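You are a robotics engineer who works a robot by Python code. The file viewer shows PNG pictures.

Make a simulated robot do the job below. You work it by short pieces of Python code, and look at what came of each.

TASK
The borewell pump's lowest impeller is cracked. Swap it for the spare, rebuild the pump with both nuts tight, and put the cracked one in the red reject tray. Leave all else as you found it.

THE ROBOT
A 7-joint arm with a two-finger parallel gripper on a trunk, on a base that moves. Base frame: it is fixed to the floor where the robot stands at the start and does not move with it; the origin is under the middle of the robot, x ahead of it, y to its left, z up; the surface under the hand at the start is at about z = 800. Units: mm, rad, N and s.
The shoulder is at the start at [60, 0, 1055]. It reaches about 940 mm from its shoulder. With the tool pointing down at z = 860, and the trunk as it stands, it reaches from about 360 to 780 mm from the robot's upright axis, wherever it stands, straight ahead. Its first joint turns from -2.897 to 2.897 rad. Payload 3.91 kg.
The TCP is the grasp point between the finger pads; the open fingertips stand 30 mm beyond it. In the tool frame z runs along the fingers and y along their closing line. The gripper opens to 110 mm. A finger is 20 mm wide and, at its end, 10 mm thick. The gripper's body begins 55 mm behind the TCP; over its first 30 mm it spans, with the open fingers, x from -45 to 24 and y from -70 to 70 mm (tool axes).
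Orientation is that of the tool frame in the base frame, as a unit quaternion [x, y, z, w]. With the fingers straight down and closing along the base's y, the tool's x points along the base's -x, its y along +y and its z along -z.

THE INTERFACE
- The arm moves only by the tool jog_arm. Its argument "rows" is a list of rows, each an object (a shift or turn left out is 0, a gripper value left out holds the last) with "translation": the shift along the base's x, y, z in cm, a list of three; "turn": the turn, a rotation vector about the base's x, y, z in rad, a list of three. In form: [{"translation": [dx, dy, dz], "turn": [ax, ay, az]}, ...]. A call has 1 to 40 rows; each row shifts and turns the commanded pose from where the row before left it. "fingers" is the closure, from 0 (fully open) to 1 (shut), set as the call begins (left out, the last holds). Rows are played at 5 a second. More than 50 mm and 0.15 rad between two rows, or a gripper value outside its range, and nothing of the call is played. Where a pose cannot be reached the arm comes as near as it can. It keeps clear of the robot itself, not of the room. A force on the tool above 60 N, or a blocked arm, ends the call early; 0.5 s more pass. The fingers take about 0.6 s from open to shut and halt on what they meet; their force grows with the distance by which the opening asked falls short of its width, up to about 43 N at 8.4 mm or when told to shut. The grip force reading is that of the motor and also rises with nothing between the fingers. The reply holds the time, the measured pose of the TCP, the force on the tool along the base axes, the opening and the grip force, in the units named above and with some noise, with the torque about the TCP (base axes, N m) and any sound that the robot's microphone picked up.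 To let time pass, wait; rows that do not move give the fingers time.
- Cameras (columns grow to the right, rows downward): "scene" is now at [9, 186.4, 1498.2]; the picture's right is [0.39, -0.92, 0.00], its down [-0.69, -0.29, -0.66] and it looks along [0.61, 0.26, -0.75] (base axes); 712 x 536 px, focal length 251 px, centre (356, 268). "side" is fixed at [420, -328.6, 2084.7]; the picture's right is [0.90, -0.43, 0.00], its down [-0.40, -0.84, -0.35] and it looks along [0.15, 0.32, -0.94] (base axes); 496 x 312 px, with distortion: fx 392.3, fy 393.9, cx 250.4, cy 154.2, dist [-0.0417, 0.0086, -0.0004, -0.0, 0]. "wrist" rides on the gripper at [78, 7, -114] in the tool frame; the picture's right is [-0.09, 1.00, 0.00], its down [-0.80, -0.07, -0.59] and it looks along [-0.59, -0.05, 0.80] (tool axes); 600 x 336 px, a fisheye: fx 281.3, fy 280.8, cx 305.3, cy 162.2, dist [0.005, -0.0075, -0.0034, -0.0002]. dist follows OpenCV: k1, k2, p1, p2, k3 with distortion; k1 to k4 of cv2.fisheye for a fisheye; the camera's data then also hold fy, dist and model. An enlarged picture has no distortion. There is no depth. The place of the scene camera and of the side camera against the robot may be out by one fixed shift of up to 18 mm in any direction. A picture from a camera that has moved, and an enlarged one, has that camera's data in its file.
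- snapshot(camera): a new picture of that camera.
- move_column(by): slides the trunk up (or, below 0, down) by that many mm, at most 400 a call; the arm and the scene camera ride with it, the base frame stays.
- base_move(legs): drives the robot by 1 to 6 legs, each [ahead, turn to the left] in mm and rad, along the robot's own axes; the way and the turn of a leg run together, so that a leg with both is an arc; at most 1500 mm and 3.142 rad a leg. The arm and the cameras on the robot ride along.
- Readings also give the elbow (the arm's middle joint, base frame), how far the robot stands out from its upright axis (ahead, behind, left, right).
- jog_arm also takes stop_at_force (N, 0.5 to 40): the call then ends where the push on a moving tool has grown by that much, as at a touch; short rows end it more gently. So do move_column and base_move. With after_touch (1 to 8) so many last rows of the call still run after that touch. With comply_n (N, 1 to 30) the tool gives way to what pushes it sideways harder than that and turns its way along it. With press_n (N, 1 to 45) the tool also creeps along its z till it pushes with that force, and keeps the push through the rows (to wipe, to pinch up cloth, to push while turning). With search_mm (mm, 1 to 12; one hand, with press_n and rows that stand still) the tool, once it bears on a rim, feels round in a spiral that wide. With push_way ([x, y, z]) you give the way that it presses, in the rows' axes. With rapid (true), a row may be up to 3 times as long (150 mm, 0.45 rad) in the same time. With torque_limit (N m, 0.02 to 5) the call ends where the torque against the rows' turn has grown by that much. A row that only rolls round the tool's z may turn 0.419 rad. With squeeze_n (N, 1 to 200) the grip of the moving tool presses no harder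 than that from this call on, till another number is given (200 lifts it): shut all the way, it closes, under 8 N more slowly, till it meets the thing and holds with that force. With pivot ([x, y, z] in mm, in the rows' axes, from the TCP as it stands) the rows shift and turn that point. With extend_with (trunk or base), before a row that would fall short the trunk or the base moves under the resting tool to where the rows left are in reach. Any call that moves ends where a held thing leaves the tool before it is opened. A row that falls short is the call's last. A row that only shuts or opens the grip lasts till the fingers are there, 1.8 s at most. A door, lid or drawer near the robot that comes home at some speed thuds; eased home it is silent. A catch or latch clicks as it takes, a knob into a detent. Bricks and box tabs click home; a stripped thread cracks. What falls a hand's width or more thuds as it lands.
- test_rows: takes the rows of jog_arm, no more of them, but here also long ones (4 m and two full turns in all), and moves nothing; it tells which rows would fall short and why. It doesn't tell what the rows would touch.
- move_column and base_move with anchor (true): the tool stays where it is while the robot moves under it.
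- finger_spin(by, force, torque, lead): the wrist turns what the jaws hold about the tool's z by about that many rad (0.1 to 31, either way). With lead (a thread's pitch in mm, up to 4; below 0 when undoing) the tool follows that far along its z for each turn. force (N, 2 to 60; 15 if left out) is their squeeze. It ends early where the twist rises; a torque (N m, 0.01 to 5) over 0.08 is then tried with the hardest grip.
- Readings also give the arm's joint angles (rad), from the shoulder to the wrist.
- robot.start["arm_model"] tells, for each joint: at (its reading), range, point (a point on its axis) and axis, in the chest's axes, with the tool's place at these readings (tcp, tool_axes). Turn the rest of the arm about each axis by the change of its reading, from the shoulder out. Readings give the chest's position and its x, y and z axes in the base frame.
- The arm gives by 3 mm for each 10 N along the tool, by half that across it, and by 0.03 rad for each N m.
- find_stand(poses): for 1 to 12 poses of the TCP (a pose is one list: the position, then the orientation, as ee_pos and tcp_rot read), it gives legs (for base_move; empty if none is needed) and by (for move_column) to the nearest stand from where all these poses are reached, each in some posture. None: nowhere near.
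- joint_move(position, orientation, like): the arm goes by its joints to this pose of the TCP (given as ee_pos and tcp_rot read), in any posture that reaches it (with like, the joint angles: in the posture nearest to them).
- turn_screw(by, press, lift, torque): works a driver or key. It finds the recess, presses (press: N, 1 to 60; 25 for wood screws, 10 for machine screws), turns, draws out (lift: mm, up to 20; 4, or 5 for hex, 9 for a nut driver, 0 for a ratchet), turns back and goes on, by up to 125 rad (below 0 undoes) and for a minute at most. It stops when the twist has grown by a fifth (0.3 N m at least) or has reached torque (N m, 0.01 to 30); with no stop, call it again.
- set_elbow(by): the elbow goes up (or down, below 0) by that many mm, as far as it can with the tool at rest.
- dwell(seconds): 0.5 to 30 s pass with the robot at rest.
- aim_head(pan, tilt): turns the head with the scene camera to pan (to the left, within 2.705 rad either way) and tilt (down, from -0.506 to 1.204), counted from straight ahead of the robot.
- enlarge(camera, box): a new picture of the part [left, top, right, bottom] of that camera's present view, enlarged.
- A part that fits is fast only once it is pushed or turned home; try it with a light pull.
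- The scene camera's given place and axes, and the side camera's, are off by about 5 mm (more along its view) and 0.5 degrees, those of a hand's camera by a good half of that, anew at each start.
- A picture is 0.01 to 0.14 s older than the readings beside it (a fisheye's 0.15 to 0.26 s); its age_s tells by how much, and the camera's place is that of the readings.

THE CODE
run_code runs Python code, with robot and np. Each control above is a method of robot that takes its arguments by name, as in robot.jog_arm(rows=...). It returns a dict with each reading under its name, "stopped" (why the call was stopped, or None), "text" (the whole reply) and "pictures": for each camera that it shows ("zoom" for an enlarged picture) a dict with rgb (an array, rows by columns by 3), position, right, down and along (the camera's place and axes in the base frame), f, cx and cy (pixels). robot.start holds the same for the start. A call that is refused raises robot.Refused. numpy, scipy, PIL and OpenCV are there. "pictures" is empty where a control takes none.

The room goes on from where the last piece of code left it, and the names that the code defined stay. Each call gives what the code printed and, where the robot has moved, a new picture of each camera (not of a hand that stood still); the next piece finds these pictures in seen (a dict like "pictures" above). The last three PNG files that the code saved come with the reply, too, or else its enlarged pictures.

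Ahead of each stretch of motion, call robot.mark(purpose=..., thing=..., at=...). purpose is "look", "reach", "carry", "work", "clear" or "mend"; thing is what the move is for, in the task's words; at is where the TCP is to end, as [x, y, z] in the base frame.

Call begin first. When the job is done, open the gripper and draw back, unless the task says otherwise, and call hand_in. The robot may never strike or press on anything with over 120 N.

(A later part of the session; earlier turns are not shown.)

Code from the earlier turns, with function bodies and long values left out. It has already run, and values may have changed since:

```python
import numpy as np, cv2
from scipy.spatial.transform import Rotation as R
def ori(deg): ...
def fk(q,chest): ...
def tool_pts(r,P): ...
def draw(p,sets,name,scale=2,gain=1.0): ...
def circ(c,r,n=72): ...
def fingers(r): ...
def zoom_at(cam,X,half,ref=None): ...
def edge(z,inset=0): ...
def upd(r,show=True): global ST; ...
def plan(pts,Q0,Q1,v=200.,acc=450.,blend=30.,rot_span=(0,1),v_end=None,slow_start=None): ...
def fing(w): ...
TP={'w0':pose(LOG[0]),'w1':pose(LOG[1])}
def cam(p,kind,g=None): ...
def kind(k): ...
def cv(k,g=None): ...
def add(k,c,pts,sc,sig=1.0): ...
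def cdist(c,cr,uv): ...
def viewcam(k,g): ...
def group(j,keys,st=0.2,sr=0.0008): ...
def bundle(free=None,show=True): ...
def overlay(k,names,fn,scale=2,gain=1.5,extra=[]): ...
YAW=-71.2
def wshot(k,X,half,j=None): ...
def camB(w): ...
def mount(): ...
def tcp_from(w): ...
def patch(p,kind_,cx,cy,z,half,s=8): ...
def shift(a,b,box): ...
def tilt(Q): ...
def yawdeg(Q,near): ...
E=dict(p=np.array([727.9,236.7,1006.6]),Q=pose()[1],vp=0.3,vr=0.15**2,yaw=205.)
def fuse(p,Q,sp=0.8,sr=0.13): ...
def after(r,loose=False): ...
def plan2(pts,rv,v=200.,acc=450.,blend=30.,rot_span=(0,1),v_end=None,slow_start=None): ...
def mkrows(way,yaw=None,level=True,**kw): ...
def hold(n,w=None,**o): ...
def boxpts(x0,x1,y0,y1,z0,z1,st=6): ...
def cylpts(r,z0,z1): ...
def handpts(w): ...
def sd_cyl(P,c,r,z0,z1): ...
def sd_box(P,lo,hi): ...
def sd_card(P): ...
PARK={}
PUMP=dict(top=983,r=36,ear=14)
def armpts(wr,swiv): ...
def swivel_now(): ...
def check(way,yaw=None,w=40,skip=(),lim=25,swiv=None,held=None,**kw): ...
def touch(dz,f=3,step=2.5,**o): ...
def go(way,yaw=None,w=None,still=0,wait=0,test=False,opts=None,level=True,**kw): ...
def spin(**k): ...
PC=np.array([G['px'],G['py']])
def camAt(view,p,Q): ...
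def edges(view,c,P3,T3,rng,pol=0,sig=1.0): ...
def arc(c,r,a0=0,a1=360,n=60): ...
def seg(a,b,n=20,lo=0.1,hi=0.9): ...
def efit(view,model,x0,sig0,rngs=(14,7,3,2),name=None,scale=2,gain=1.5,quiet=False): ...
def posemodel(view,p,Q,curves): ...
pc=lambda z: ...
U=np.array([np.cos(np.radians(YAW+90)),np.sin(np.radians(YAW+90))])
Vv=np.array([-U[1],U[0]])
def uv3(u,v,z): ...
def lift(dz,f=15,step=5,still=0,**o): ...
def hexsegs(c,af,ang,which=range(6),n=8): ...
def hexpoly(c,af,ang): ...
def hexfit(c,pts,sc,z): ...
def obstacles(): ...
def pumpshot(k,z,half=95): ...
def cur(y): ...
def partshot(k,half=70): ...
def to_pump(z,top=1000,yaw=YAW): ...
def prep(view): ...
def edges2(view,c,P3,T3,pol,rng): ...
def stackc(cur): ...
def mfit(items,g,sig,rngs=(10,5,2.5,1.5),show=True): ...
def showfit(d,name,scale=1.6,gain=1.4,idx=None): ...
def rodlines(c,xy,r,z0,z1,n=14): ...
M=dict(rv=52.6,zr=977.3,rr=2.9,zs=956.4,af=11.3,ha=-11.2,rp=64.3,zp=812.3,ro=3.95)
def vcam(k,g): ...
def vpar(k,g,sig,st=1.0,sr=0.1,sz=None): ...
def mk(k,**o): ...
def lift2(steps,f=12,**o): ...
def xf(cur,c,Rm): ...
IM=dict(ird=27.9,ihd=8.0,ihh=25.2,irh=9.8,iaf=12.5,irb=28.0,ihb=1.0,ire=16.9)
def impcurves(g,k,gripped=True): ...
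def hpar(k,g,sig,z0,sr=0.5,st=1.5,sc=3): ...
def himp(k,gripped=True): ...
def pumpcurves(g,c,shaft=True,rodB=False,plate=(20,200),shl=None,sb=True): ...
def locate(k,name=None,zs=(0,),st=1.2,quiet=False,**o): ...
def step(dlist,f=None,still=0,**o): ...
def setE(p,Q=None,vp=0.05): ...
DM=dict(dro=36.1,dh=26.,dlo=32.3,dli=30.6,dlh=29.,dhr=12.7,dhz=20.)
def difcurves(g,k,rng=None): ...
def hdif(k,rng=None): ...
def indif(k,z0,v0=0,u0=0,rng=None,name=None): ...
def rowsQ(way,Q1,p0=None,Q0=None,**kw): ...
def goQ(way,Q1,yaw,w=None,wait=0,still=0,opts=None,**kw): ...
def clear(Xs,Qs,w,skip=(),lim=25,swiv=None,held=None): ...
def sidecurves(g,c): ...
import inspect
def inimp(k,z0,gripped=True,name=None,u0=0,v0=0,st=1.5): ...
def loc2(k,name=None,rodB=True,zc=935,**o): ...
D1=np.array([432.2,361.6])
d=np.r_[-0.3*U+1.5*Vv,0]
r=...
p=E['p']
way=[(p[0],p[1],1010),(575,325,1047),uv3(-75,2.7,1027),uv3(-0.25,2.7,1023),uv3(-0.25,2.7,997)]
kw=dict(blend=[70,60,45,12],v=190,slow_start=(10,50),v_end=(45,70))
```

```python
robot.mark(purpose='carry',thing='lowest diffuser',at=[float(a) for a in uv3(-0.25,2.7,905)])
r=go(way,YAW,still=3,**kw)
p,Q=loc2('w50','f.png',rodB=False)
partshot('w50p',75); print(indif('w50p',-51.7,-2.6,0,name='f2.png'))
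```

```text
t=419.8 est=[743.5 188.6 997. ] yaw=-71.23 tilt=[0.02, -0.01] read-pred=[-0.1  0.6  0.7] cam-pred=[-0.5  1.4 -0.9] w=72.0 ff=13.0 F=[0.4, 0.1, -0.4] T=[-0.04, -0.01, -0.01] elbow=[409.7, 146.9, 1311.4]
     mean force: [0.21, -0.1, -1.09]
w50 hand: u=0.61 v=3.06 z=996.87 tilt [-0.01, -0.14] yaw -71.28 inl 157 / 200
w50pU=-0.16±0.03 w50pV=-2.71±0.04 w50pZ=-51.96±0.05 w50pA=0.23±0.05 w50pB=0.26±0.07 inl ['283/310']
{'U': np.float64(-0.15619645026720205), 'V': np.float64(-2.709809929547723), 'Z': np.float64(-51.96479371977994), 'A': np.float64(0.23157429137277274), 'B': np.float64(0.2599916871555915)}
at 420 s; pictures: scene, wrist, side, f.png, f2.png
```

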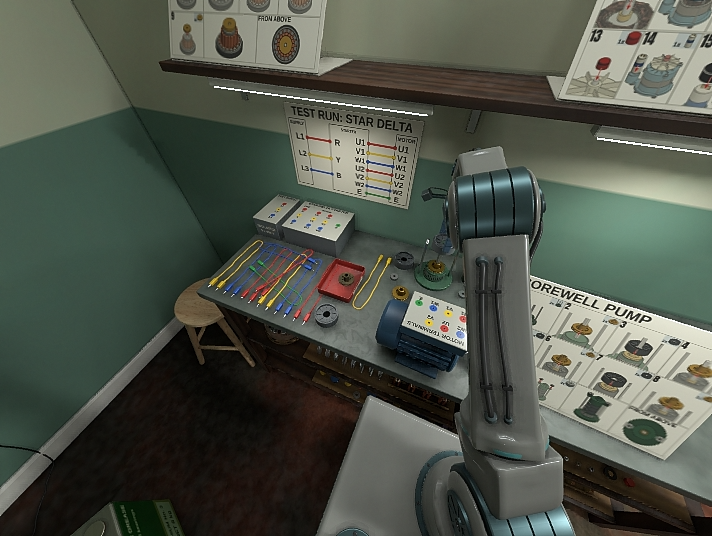

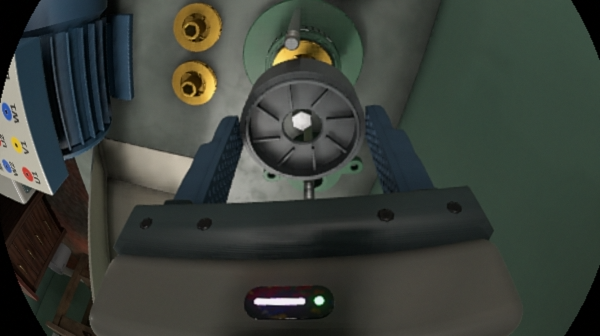

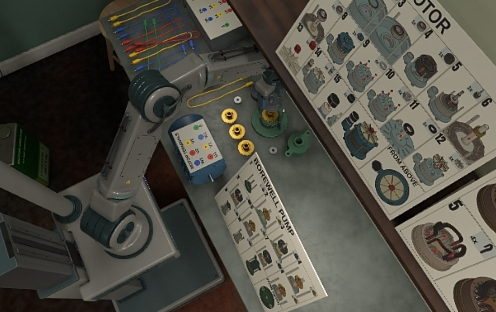

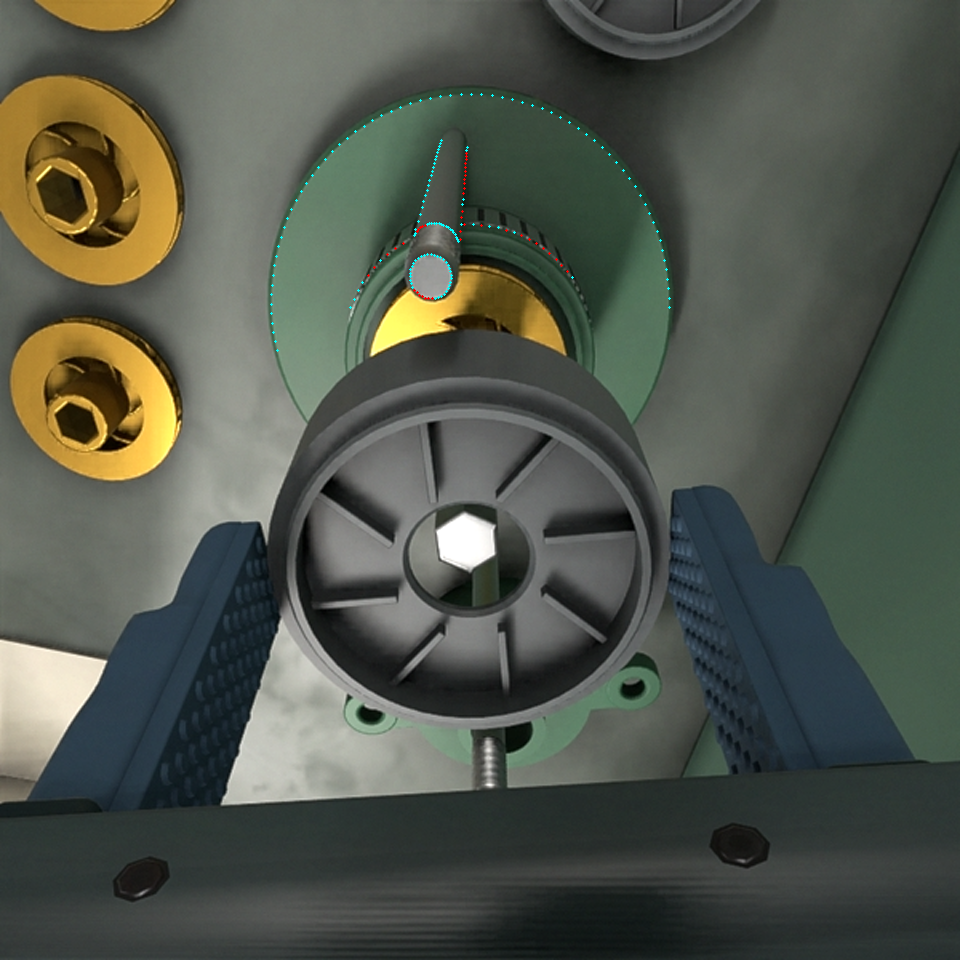

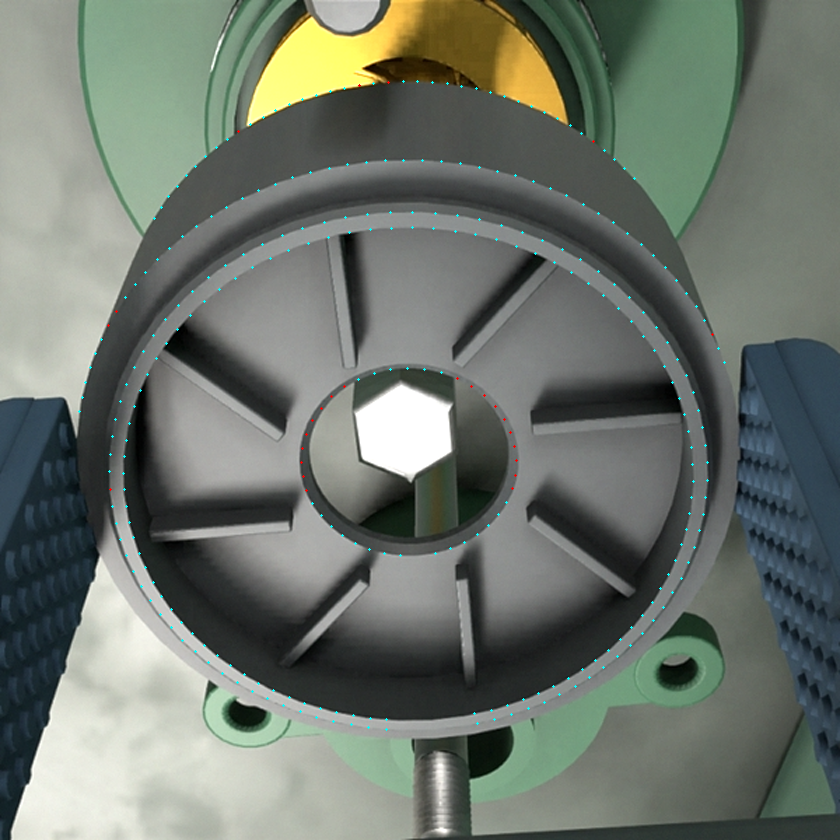

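```python
setE(p,vp=0.05)
r=step([(-0.55,-0.3,-4.5)]+[(0,0,-5)]*15+[(0,0,-4),(0,0,-3),(0,0,-2),(0,0,-1.5),(0,0,-1.2),(0,0,-0.8)],f=3,still=2)
pumpshot('w51',880); p,Q=locate('w51','f.png',zs=(0,2,-2),shaft=False)
partshot('w51p',75); print(indif('w51p',-51.9,-2.7,0,name='f2.png'))
```

```text
t=424.8 est=[743.6 188.3 905.1] yaw=-71.25 tilt=[0.03, -0.02] read-pred=[-0.5 -1.3  1.6] cam-pred=[-1.7 -0.4  0.8] w=72.0 ff=13.0 F=[0.4, -0.1, -0.9] T=[0.02, 0.01, 0.02] elbow=[433.5, 158.7, 1275.8]
     mean force: [-0.06, 0.21, -0.13]
w51 hand: u=-0.84 v=2.88 z=905.68 tilt [0.06, 0.1] yaw -71.29 inl 100 / 200
w51pU=-0.14±0.04 w51pV=-2.70±0.05 w51pZ=-51.96±0.06 w51pA=0.25±0.07 w51pB=0.22±0.09 inl ['215/310']
{'U': np.float64(-0.14133222623064165), 'V': np.float64(-2.695839818101678), 'Z': np.float64(-51.95953725480487), 'A': np.float64(0.2537767309099413), 'B': np.float64(0.21990047615774055)}
at 425 s; pictures: scene, wrist, side, f.png, f2.png
```

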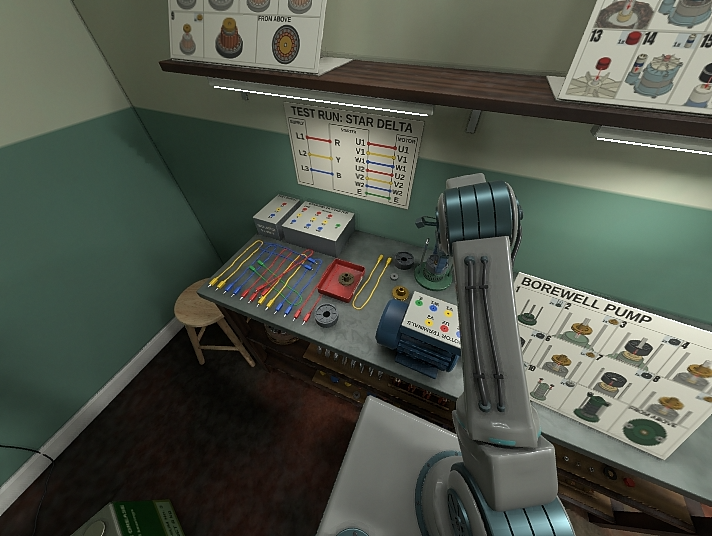

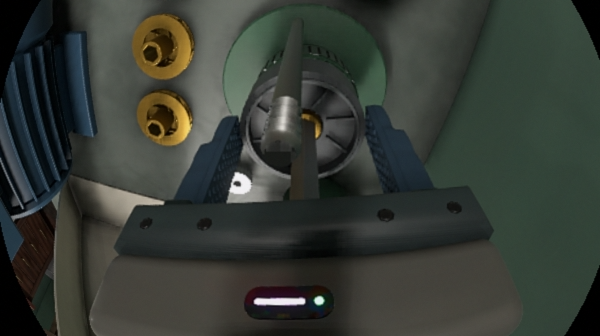

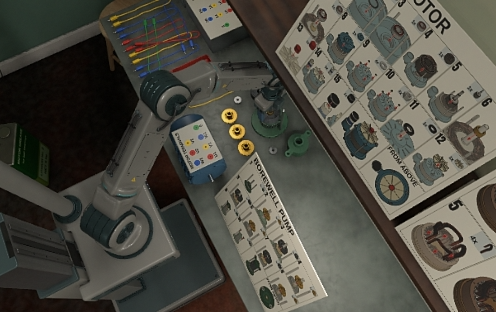

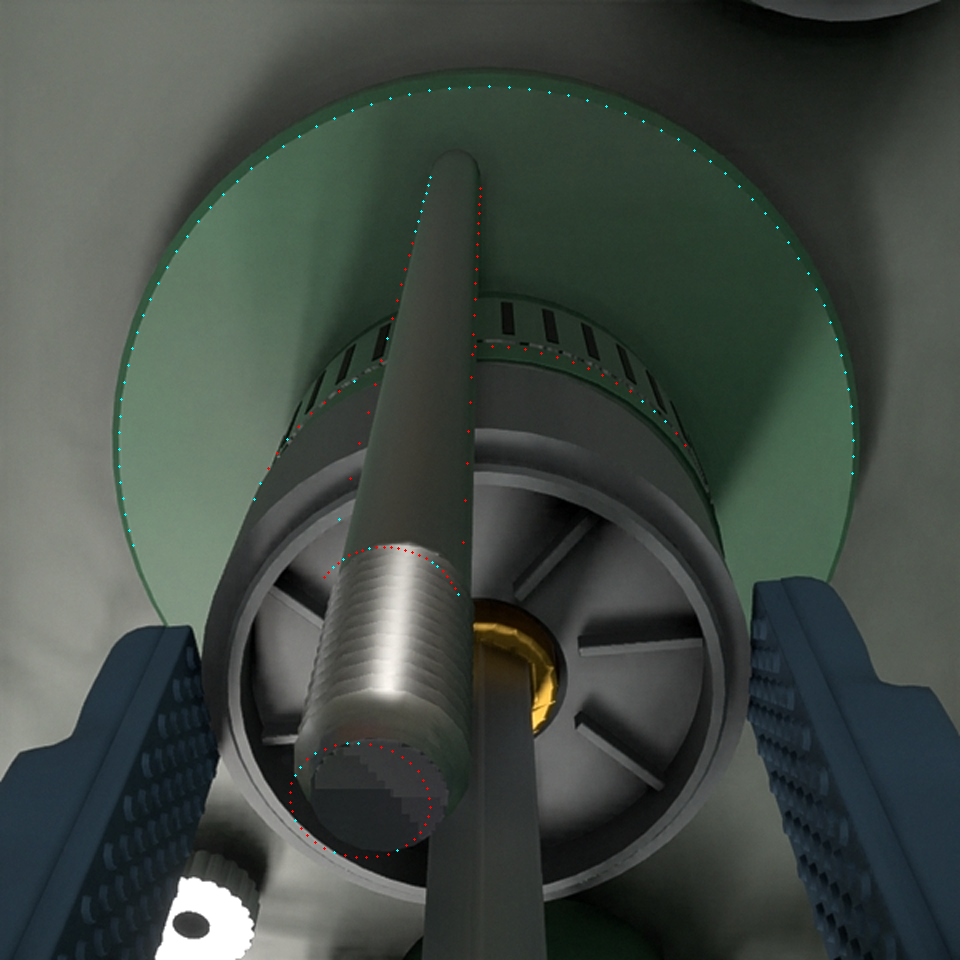

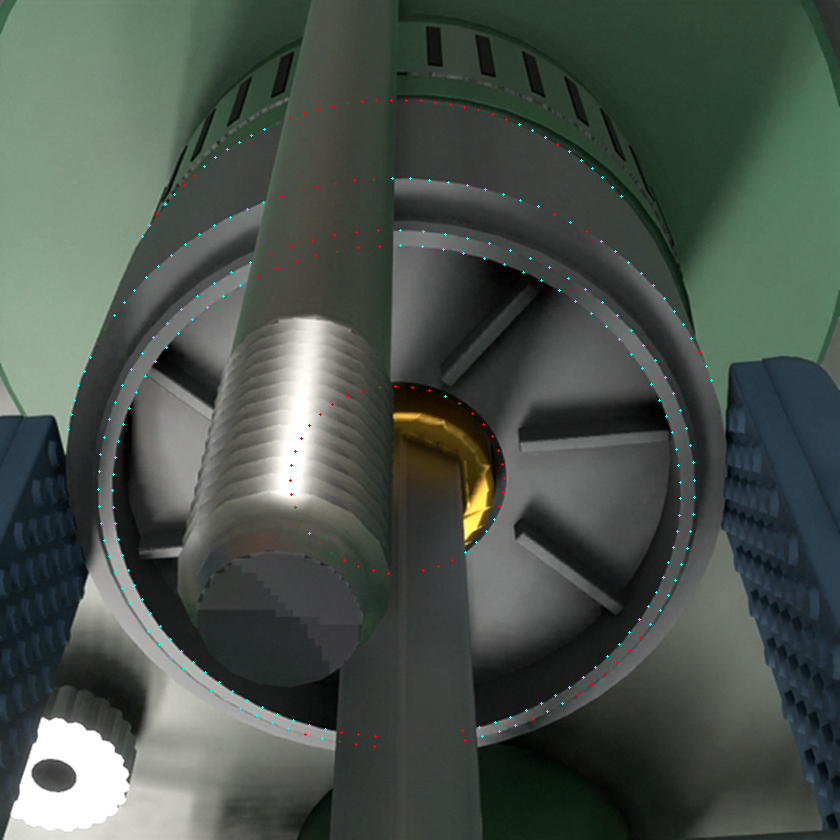

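```python
def locate2(k,name=None,starts=None,**o):
    best=None
    starts=starts or [(a,b,c) for a,b,c in [(0,0,0),(1.2,0,0),(-1.2,0,0),(0,1.2,0),(0,-1.2,0),(0,0,1.5),(0,0,-1.5)]]
    for a,b,c in starts:
        g=dict(M); sig={}; vpar(k,g,sig,st=1.2,sz=2.0); g[k+'u']=a; g[k+'v']=b; g[k+'z']=c
        d=mfit([mk(k,**o)],g,sig,show=False,rngs=(14,10,5,2.5,1.5)); n=int(d['_pts'][0][2].sum())
        if best is None or n>best[0]: best=(n,d)
    n,d=best
    p=TP[k][0]+np.r_[d[k+'u']*U+d[k+'v']*Vv,d[k+'z']]; Q=R.from_rotvec(np.radians(np.r_[d[k+'a']*U+d[k+'b']*Vv,d[k+'c']]))*TP[k][1]
    print(k,'hand: u=%.2f v=%.2f z=%.2f'%((p[:2]-PC)@U,(p[:2]-PC)@Vv,p[2]),'tilt',np.round(tilt(Q),2).tolist(),'yaw %.2f'%yawdeg(Q,YAW),'inl',n,'/',len(d['_pts'][0][2]))
    if name: showfit(d,name)
    return p,Q
p,Q=locate2('w51','f.png',shaft=False,sb=False)
p_,Q_=locate2('w46',shaft=False,sb=False)
```

```text
w51 hand: u=-1.28 v=2.92 z=906.14 tilt [0.13, -0.18] yaw -71.35 inl 139 / 174
w46 hand: u=-0.44 v=1.89 z=905.84 tilt [-0.02, -0.06] yaw -71.18 inl 144 / 174
at 425 s; pictures: f.png
```

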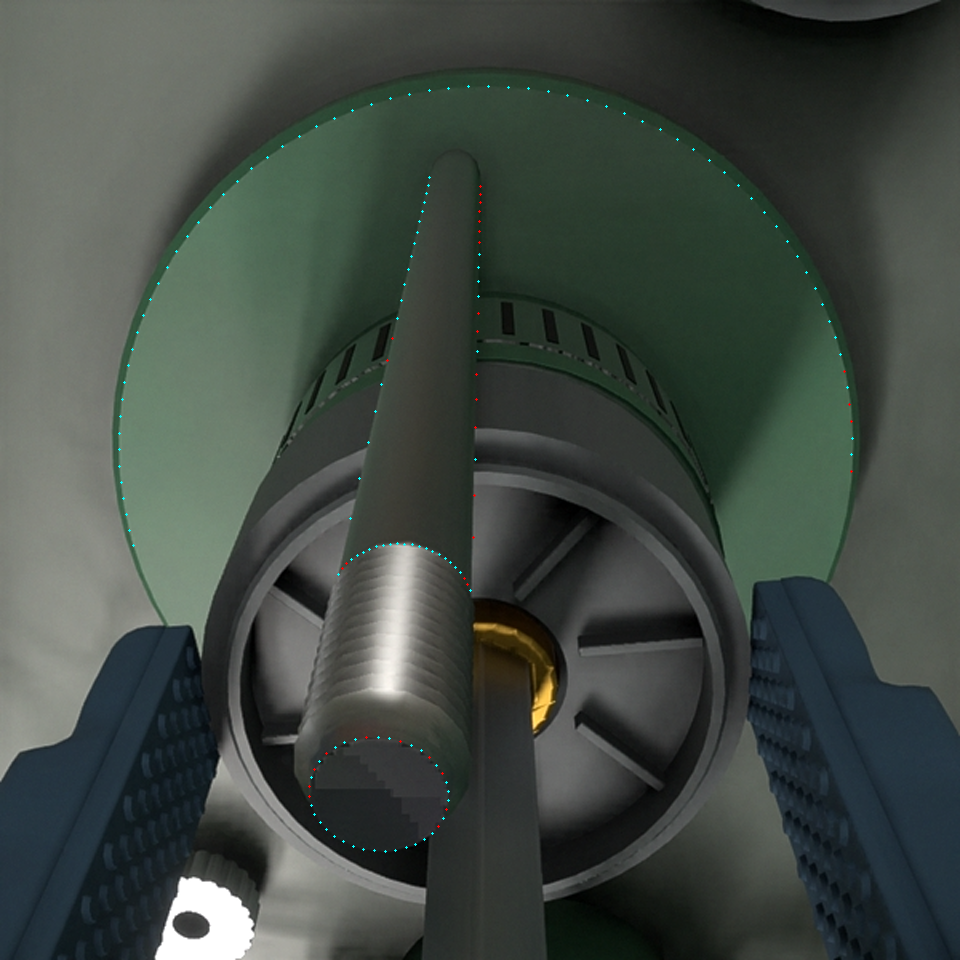

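```python
setE(p,vp=0.05)
r=step([(1.0,-0.1,-0.3),(0,0,-0.6),(0,0,-0.6)],f=2.5,still=2)
pumpshot('w52',880); p,Q=locate2('w52',shaft=False,sb=False)
partshot('w52p',75); print(indif('w52p',-51.9,-2.7,0,name='f2.png'))
```

```text
t=426.0 est=[743.5 188.3 904.4] yaw=-71.27 tilt=[0.04, -0.03] read-pred=[ 0.1 -0.9 -1.1] cam-pred=[ 0.1 -0.  -1.5] w=72.0 ff=13.0 F=[0.5, -0.5, -1.0] T=[0.04, 0.0, -0.03] elbow=[435.3, 160.4, 1273.8]
     mean force: [0.36, -0.04, -0.62]
w52 hand: u=0.05 v=2.27 z=904.24 tilt [0.12, -0.21] yaw -71.41 inl 140 / 174
w52pU=-0.13±0.04 w52pV=-2.63±0.04 w52pZ=-51.84±0.06 w52pA=0.32±0.06 w52pB=0.24±0.09 inl ['202/310']
{'U': np.float64(-0.12744106882394537), 'V': np.float64(-2.6338882103151957), 'Z': np.float64(-51.83569958801567), 'A': np.float64(0.32406870538750543), 'B': np.float64(0.23783407050312824)}
at 426 s; pictures: scene, wrist, side, f2.png
```

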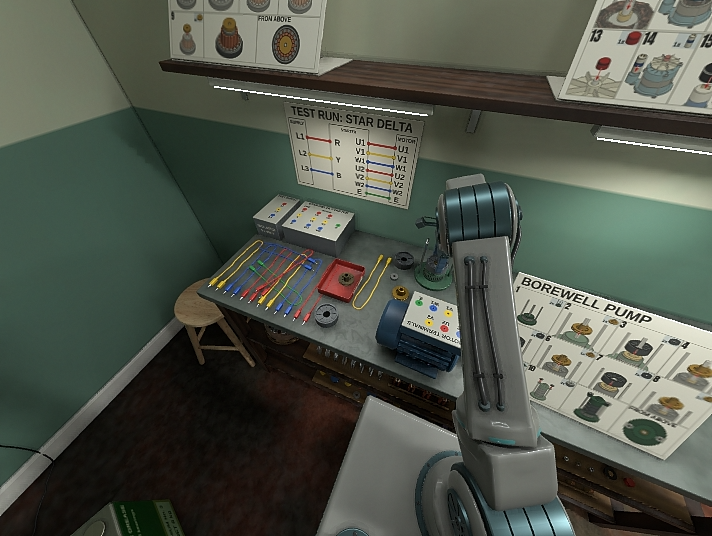

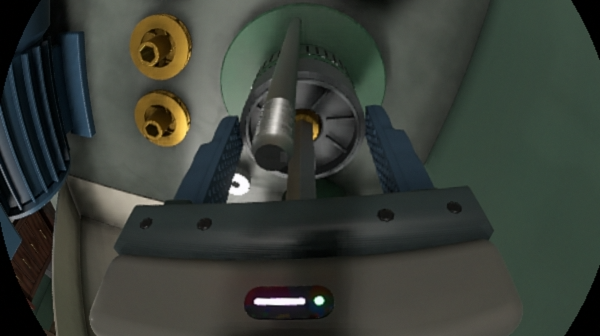

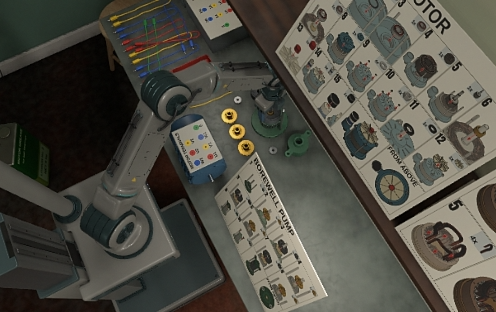

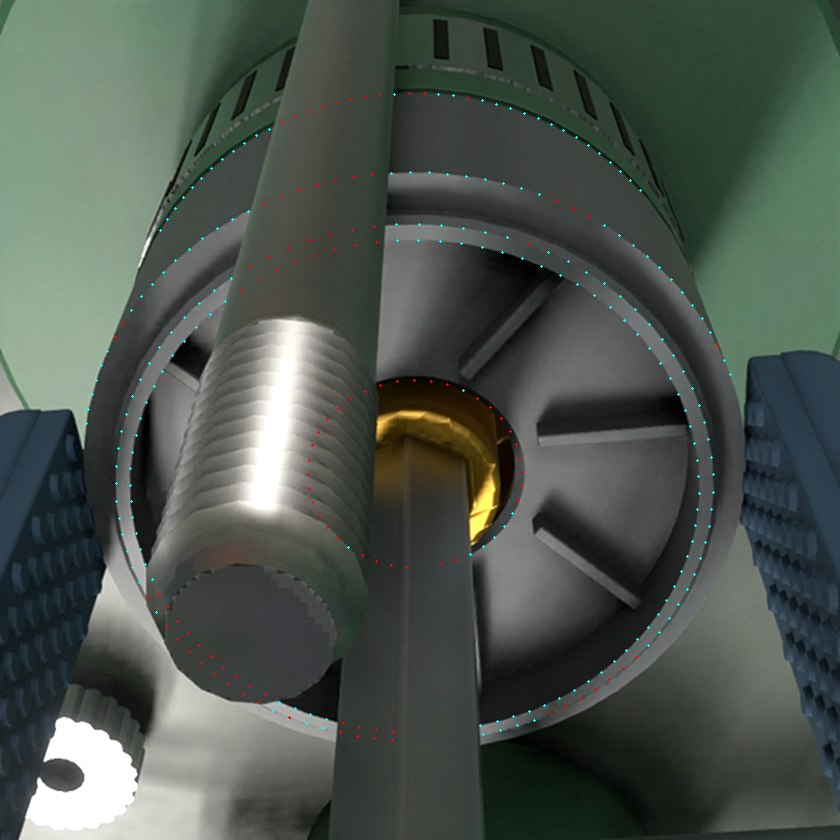

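```python
setE(p,vp=0.05)
robot.mark(purpose='clear',thing='lowest diffuser',at=[float(a) for a in uv3(0,2.2,995)])
r=hold(3,w=80)
pumpshot('w53',880); p,Q=locate2('w53',shaft=False,sb=False)
partshot('w53p',75); d=indif('w53p',-53,-2.3,0,name='f2.png'); print(d, 'bottom z',p[2]+d['Z'])
```

```text
t=427.0 est=[744.  188.  904.1] yaw=-71.29 tilt=[0.04, -0.04] read-pred=[-0.3 -0.3 -0.8] cam-pred=[-0.3  0.6 -1.2] w=80.2 ff=0.1 F=[-0.7, 0.2, 0.2] T=[0.02, 0.02, -0.01] elbow=[434.5, 160.3, 1273.0]
     mean force: [-0.03, -0.06, -0.14]
w53 hand: u=0.18 v=2.44 z=904.25 tilt [0.1, -0.22] yaw -71.41 inl 139 / 174
w53pU=-0.21±0.04 w53pV=-2.85±0.04 w53pZ=-52.75±0.06 w53pA=-0.05±0.06 w53pB=0.26±0.10 inl ['204/310']
{'U': np.float64(-0.21241247792641335), 'V': np.float64(-2.8514300996663025), 'Z': np.float64(-52.753147539888666), 'A': np.float64(-0.052283780821021024), 'B': np.float64(0.25978582195133293)} bottom z 851.4970071445643
at 427 s; pictures: scene, wrist, side, f2.png
```

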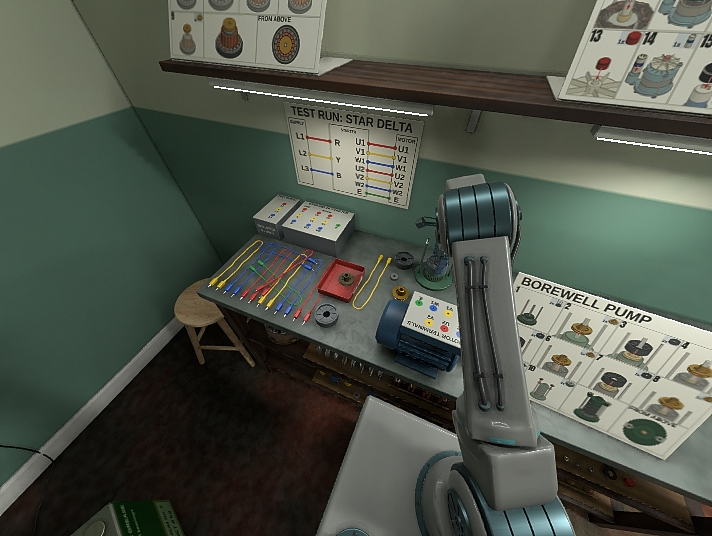

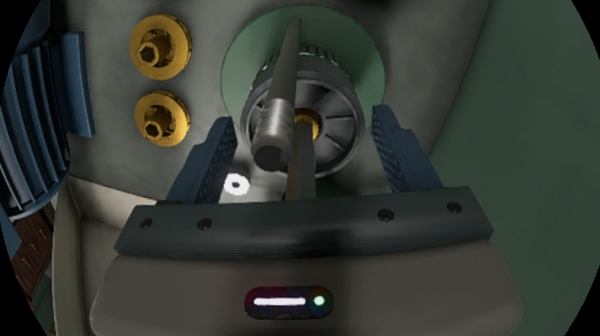

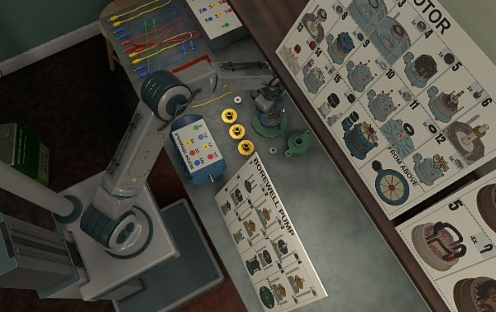

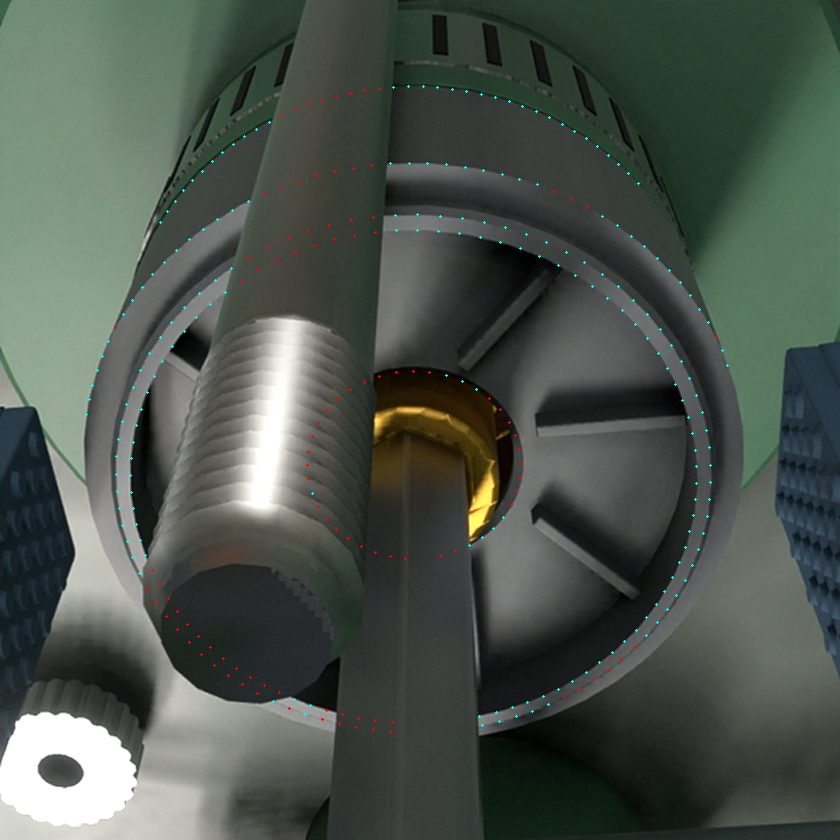

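```python
setE(p,vp=0.05); PUMP['top']=880
r=go([uv3(0,2.2,995)],YAW,v=120,slow_start=(20,60))
if not r['stopped']:
    I2=np.array([622.9,130.2])
    robot.mark(purpose='reach',thing='second impeller',at=[I2[0],I2[1],842])
    way=[uv3(-60,-2,1004),(I2[0],I2[1],965),(I2[0],I2[1],868)]
    kw=dict(blend=[50,55],v=200)
    check(way,YAW,60,lim=25,**kw)
    r=go(way,YAW,w=32,still=2,**kw)
    partshot('w54'); d=inimp('w54',-68.5,False,'f.png',v0=-3); print(d)
```

```text
t=428.6 est=[743.9 187.8 994.9] yaw=-71.23 tilt=[0.02, -0.01] read-pred=[ 0.4 -1.8 -0.6] cam-pred=[-0.9  0.4 -0.4] w=80.2 ff=0.1 F=[-0.8, -0.3, -0.1] T=[0.01, 0.01, -0.04] elbow=[412.6, 146.6, 1305.3]
swivel 18 finger-shaft 12 at [715, 175, 998]; finger-I2h 22 at [623, 130, 868]; body-motor 23 at [623, 130, 900]
t=431.3 est=[622.7 130.6 867.9] yaw=-71.22 tilt=[0.02, -0.01] read-pred=[-0.7  1.3  0.8] cam-pred=[-0.8  1.8 -2. ] w=41.2 ff=0.1 F=[0.7, 0.1, -0.2] T=[-0.02, -0.01, 0.02] elbow=[385.0, 135.3, 1334.4]
     mean force: [0.2, 0.19, -0.13]
w54U=0.54±0.03 w54V=-3.51±0.07 w54Z=-68.73±0.12 w54A=-0.08±0.08 w54B=0.01±0.11 w54C=0.29±0.92 inl ['123/162']
{'U': 0.5366176894283894, 'V': -3.5149070045648716, 'Z': -68.72712507934753, 'A': -0.08244272708690889, 'B': 0.009584934936773594, 'C': 0.2858048904856256}
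at 431 s; pictures: scene, wrist, side, f.png
```

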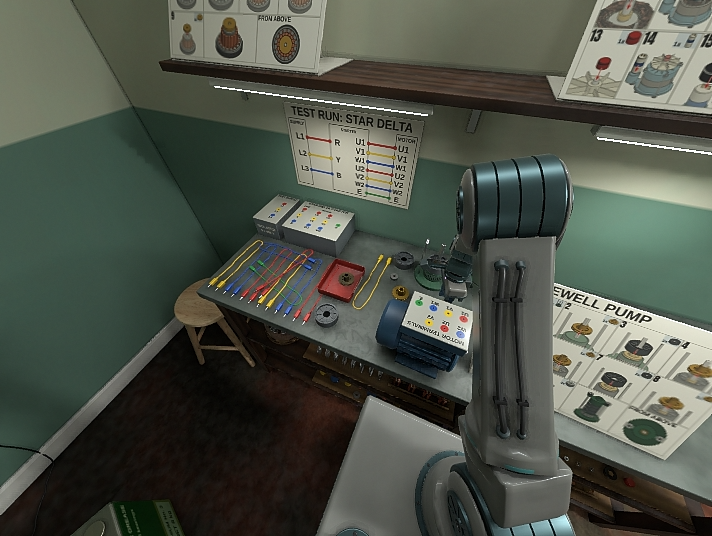

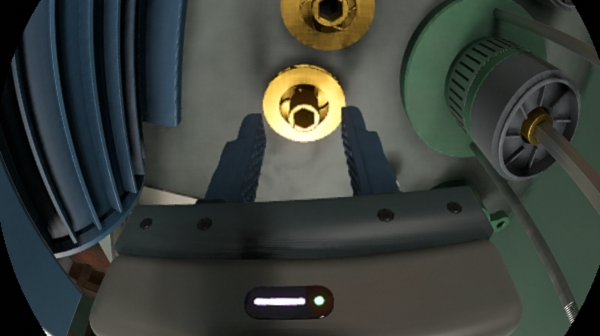

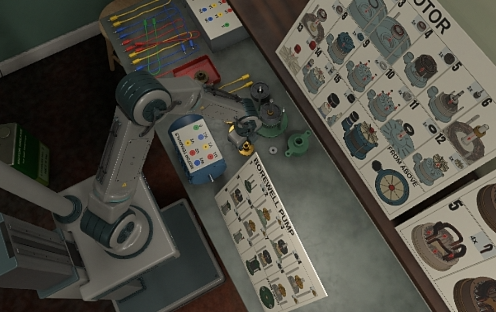

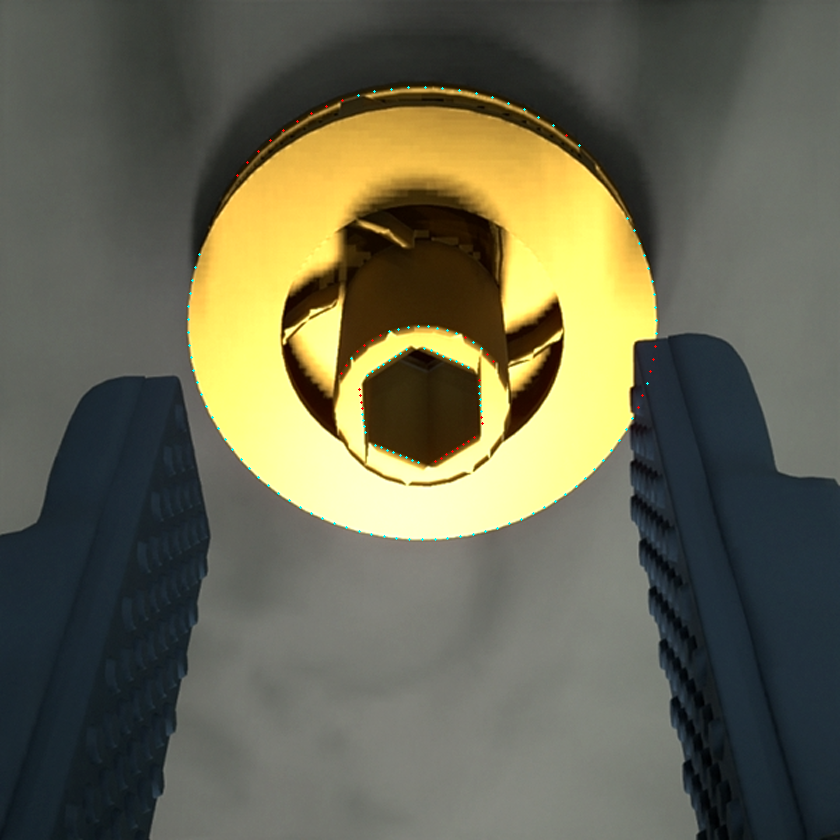

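```python
d3=np.r_[0.5*U-1.1*Vv,0]
r=go([E['p']+d3+[0,0,-12],E['p']+d3+[0,0,-25.8]],YAW,v=80,blend=6,w=32,opts=dict(squeeze_n=30))
if not r['stopped']:
    r=hold(1,w=0,squeeze_n=30)
    partshot('w55'); d=inimp('w55',-42.7,True,'f.png',v0=-2.4); print(d)
```

```text
t=432.8 est=[623.7 129.8 842. ] yaw=-71.24 tilt=[0.01, -0.01] read-pred=[-0.   0.7  0.7] cam-pred=[ 1.1  0.2 -0.8] w=32.2 ff=0.0 F=[0.8, -0.1, -0.3] T=[-0.03, 0.0, -0.02] elbow=[404.8, 137.7, 1317.3]
t=433.7 est=[623.8 129.9 842. ] yaw=-71.27 tilt=[0.02, -0.02] read-pred=[-0.2  0.7  0.6] cam-pred=[ 1.   0.2 -1. ] w=19.0 ff=28.8 F=[-0.6, 0.4, 0.3] T=[-0.01, 0.02, 0.01] elbow=[404.8, 137.7, 1317.3]
     mean force: [-0.21, -0.13, 0.14]
w55U=-0.02±0.03 w55V=-2.02±0.06 w55Z=-42.73±0.09 w55A=-0.06±0.07 w55B=0.02±0.11 w55C=0.22±0.91 inl ['107/144']
{'U': -0.0234237045507891, 'V': -2.0160612070832795, 'Z': -42.730178773546314, 'A': -0.060341689521676366, 'B': 0.015262372383653576, 'C': 0.21533527054855364}
at 434 s; pictures: scene, wrist, side, f.png
```

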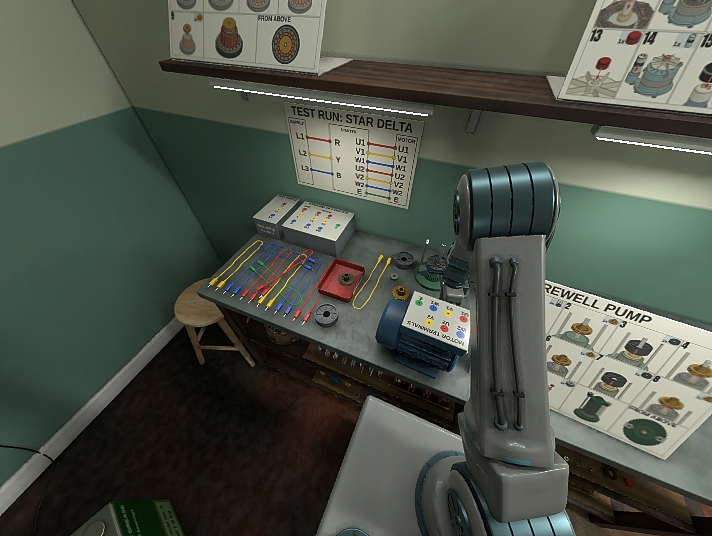

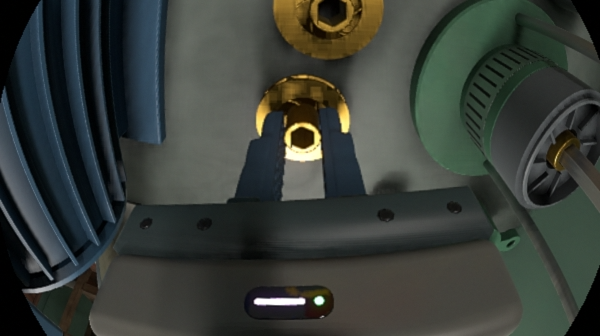

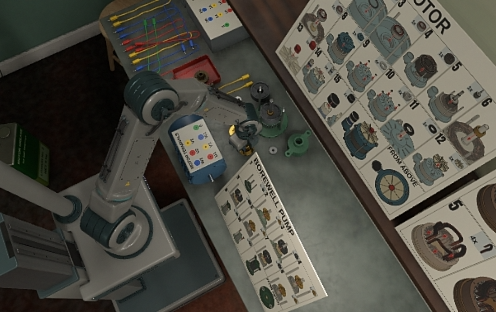

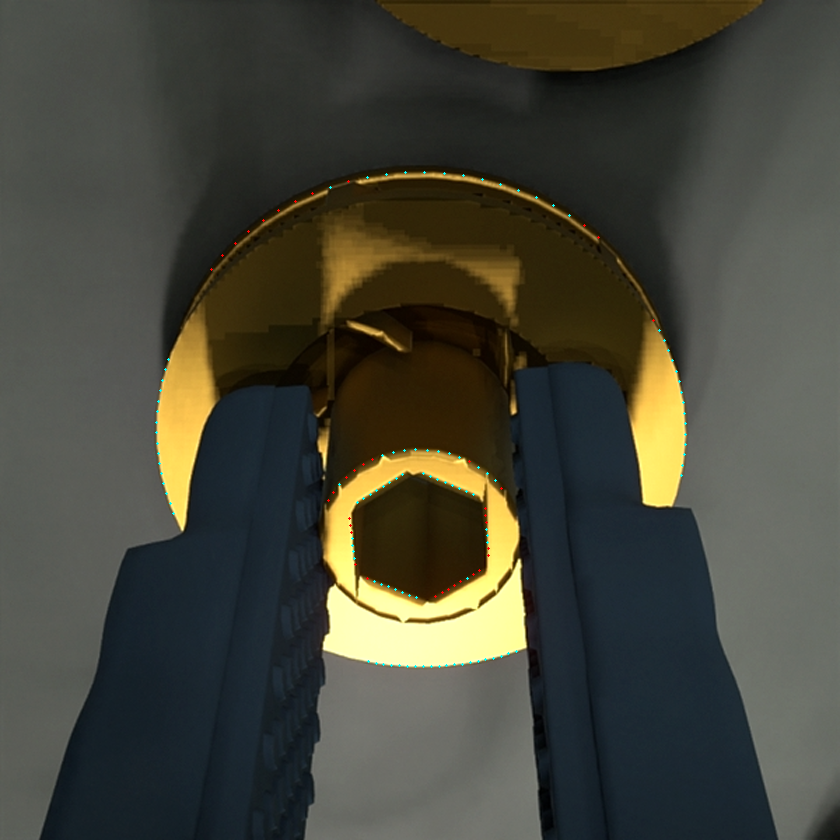

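```python
PARK.pop('I2',None); PARK.pop('I2h',None)
p=E['p']
way=[(p[0],p[1],975),uv3(-62,1.4,1012),uv3(-0.15,1.45,1012),uv3(-0.15,1.45,1004.5)]
kw=dict(blend=[60,45,6],v=190,slow_start=(8,50),v_end=(20,50))
check(way,YAW,19,lim=22,held=(28,12.7,8),**kw)
robot.mark(purpose='carry',thing='second impeller',at=[float(a) for a in uv3(-0.15,1.45,919.7)])
r=go(way,YAW,still=3,**kw)
def loc2(k,name=None,rodB=True,zc=935,**o):
    wshot(k,[PC[0],PC[1],zc],125); TP[k]=(E['p'].copy(),E['Q'])
    return locate2(k,name,shaft=o.pop('shaft',False),rodB=rodB,sb=False,**o)
p,Q=loc2('w56','f.png')
partshot('w56p'); d=inimp('w56p',-42.7,True,v0=-2); print(d)
```

```text
swivel 13 held-I3 12 at [624, 130, 850]; held-shaft 13 at [718, 178, 1012]; finger-shaft 19 at [744, 187, 1004]; held-rodA 19 at [744, 187, 1004]; held-rodB 22 at [744, 187, 1004]
t=436.6 est=[ 744.3  187.3 1004.4] yaw=-71.22 tilt=[0.0, -0.01] read-pred=[1.2 0.  0.2] cam-pred=[ 0.7  1.4 -1.1] w=19.0 ff=28.2 F=[-0.6, 0.8, -1.0] T=[0.02, 0.02, 0.0] elbow=[408.9, 148.8, 1312.6]
     mean force: [0.14, -0.29, -1.06]
w56 hand: u=0.24 v=0.97 z=1003.66 tilt [-0.1, -0.08] yaw -71.27 inl 165 / 198
w56pU=-0.10±0.08 w56pV=-2.50±0.11 w56pZ=-44.46±0.29 w56pA=-0.14±0.25 w56pB=-0.10±0.25 w56pC=-1.22±1.54 inl ['45/144']
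{'U': -0.10162596204888283, 'V': -2.498111828236726, 'Z': -44.45984991659062, 'A': -0.14318975847603488, 'B': -0.10054346178303775, 'C': -1.2219434924035613}
at 437 s; pictures: scene, wrist, side, f.png
```

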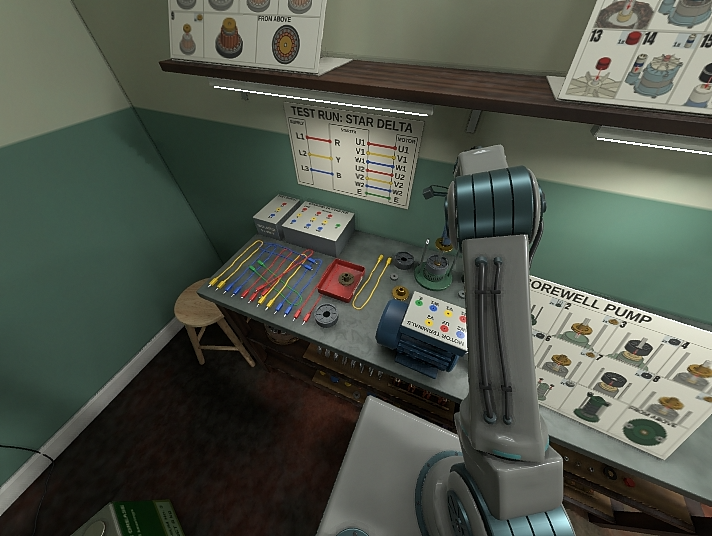

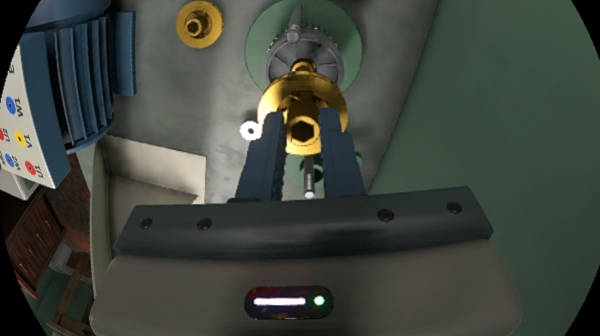

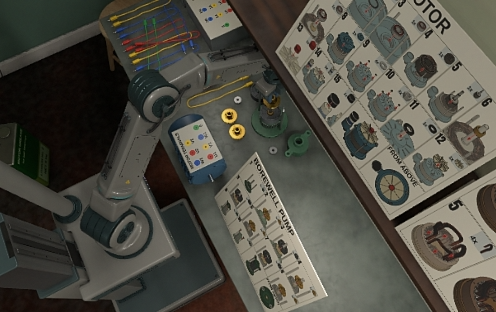

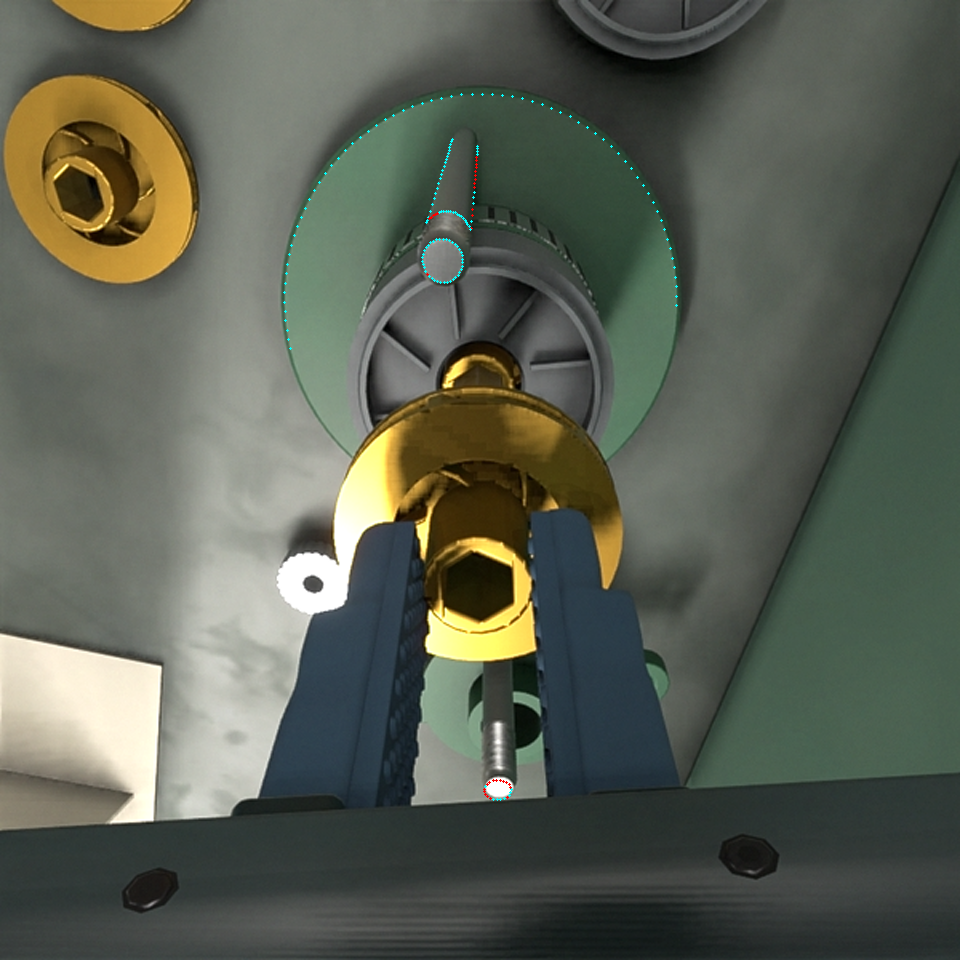

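```python
def inimp2(k,zs,gripped=True,name=None,u0=0,v0=0):
    best=None
    for z0 in zs:
        g=dict(IM); sig={}; hpar(k,g,sig,z0,st=1.5); g[k+'U']=u0; g[k+'V']=v0
        d=mfit([himp(k,gripped)],g,sig,rngs=(14,10,5,2.5,1.5),show=False); n=int(d['_pts'][0][2].sum())
        if best is None or n>best[0]: best=(n,d)
    n,d=best
    if name: showfit(d,name,1.4,1.2)
    out={a:round(float(d[k+a]),2) for a in 'UVZABC'}; print(k,out,'inl',n); return out
d=inimp2('w56p',[-43,-45,-47,-49,-51],True,'f.png',v0=-2)
```

```text
w56p {'U': -0.06, 'V': -2.03, 'Z': -49.74, 'A': -0.24, 'B': 0.0, 'C': 0.56} inl 104
at 437 s; pictures: f.png
```

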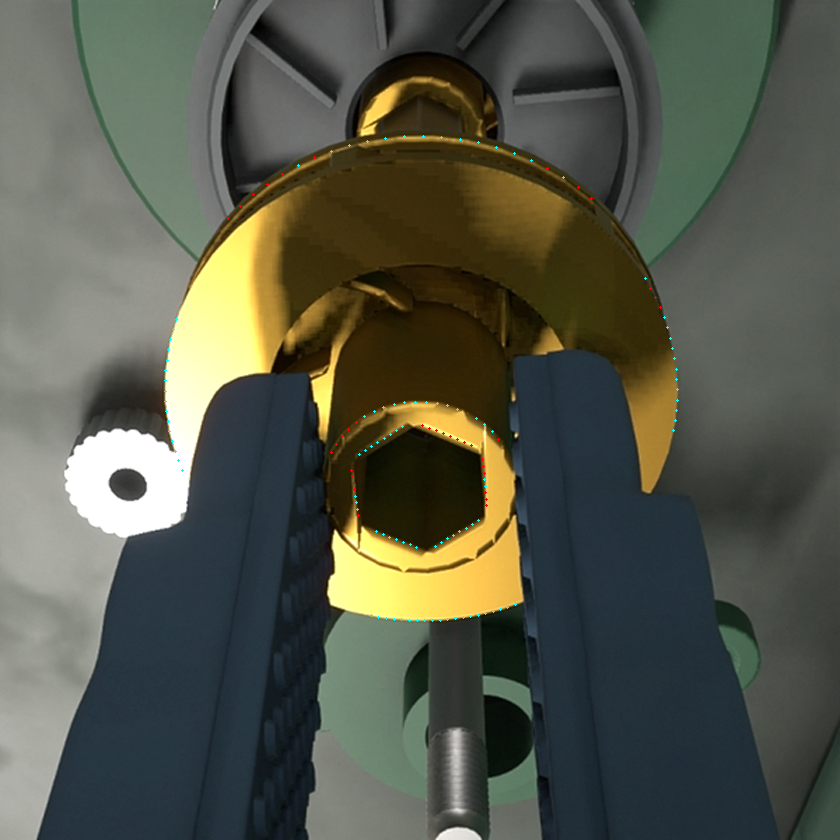

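```python
setE(p,vp=0.05)
r=step([(-0.3,0.35,-1.5),(0,0,-2),(0,0,-2),(0,0,-3),(0,0,-4)]+[(0,0,-4.5)]*13+[(0,0,-3),(0,0,-2),(0,0,-1.2),(0,0,-1.0),(0,0,-1.0)],f=3.5,still=2)
pumpshot('w57',890); p,Q=locate2('w57',shaft=False,sb=False)
partshot('w57p'); d=inimp2('w57p',[-47,-49,-51],True,'f.png',v0=-2); print('bottom',p[2]+d['Z'])
```

```text
t=438.6 est=[743.3 187.  990.2] yaw=-71.29 tilt=[0.04, -0.16] read-pred=[-0.2 -1.3 65.8] cam-pred=[-1.5  1.1 65.8] w=19.0 ff=28.9 F=[2.0, 1.1, -0.3] T=[0.03, -0.14, 0.04] elbow=[411.2, 149.4, 1306.0]
     stopped in row 7: the force on the tool changed by as much as was asked; the commanded pose now lies on the row's line, as far along as the tool got
w57 hand: u=-0.49 v=1.47 z=989.31 tilt [-0.02, -0.27] yaw -71.26 inl 153 / 174
w57p {'U': -0.04, 'V': -2.04, 'Z': -49.72, 'A': -0.19, 'B': -0.22, 'C': 0.9} inl 102
bottom 939.5928403483264
at 439 s; pictures: scene, wrist, side, f.png
```

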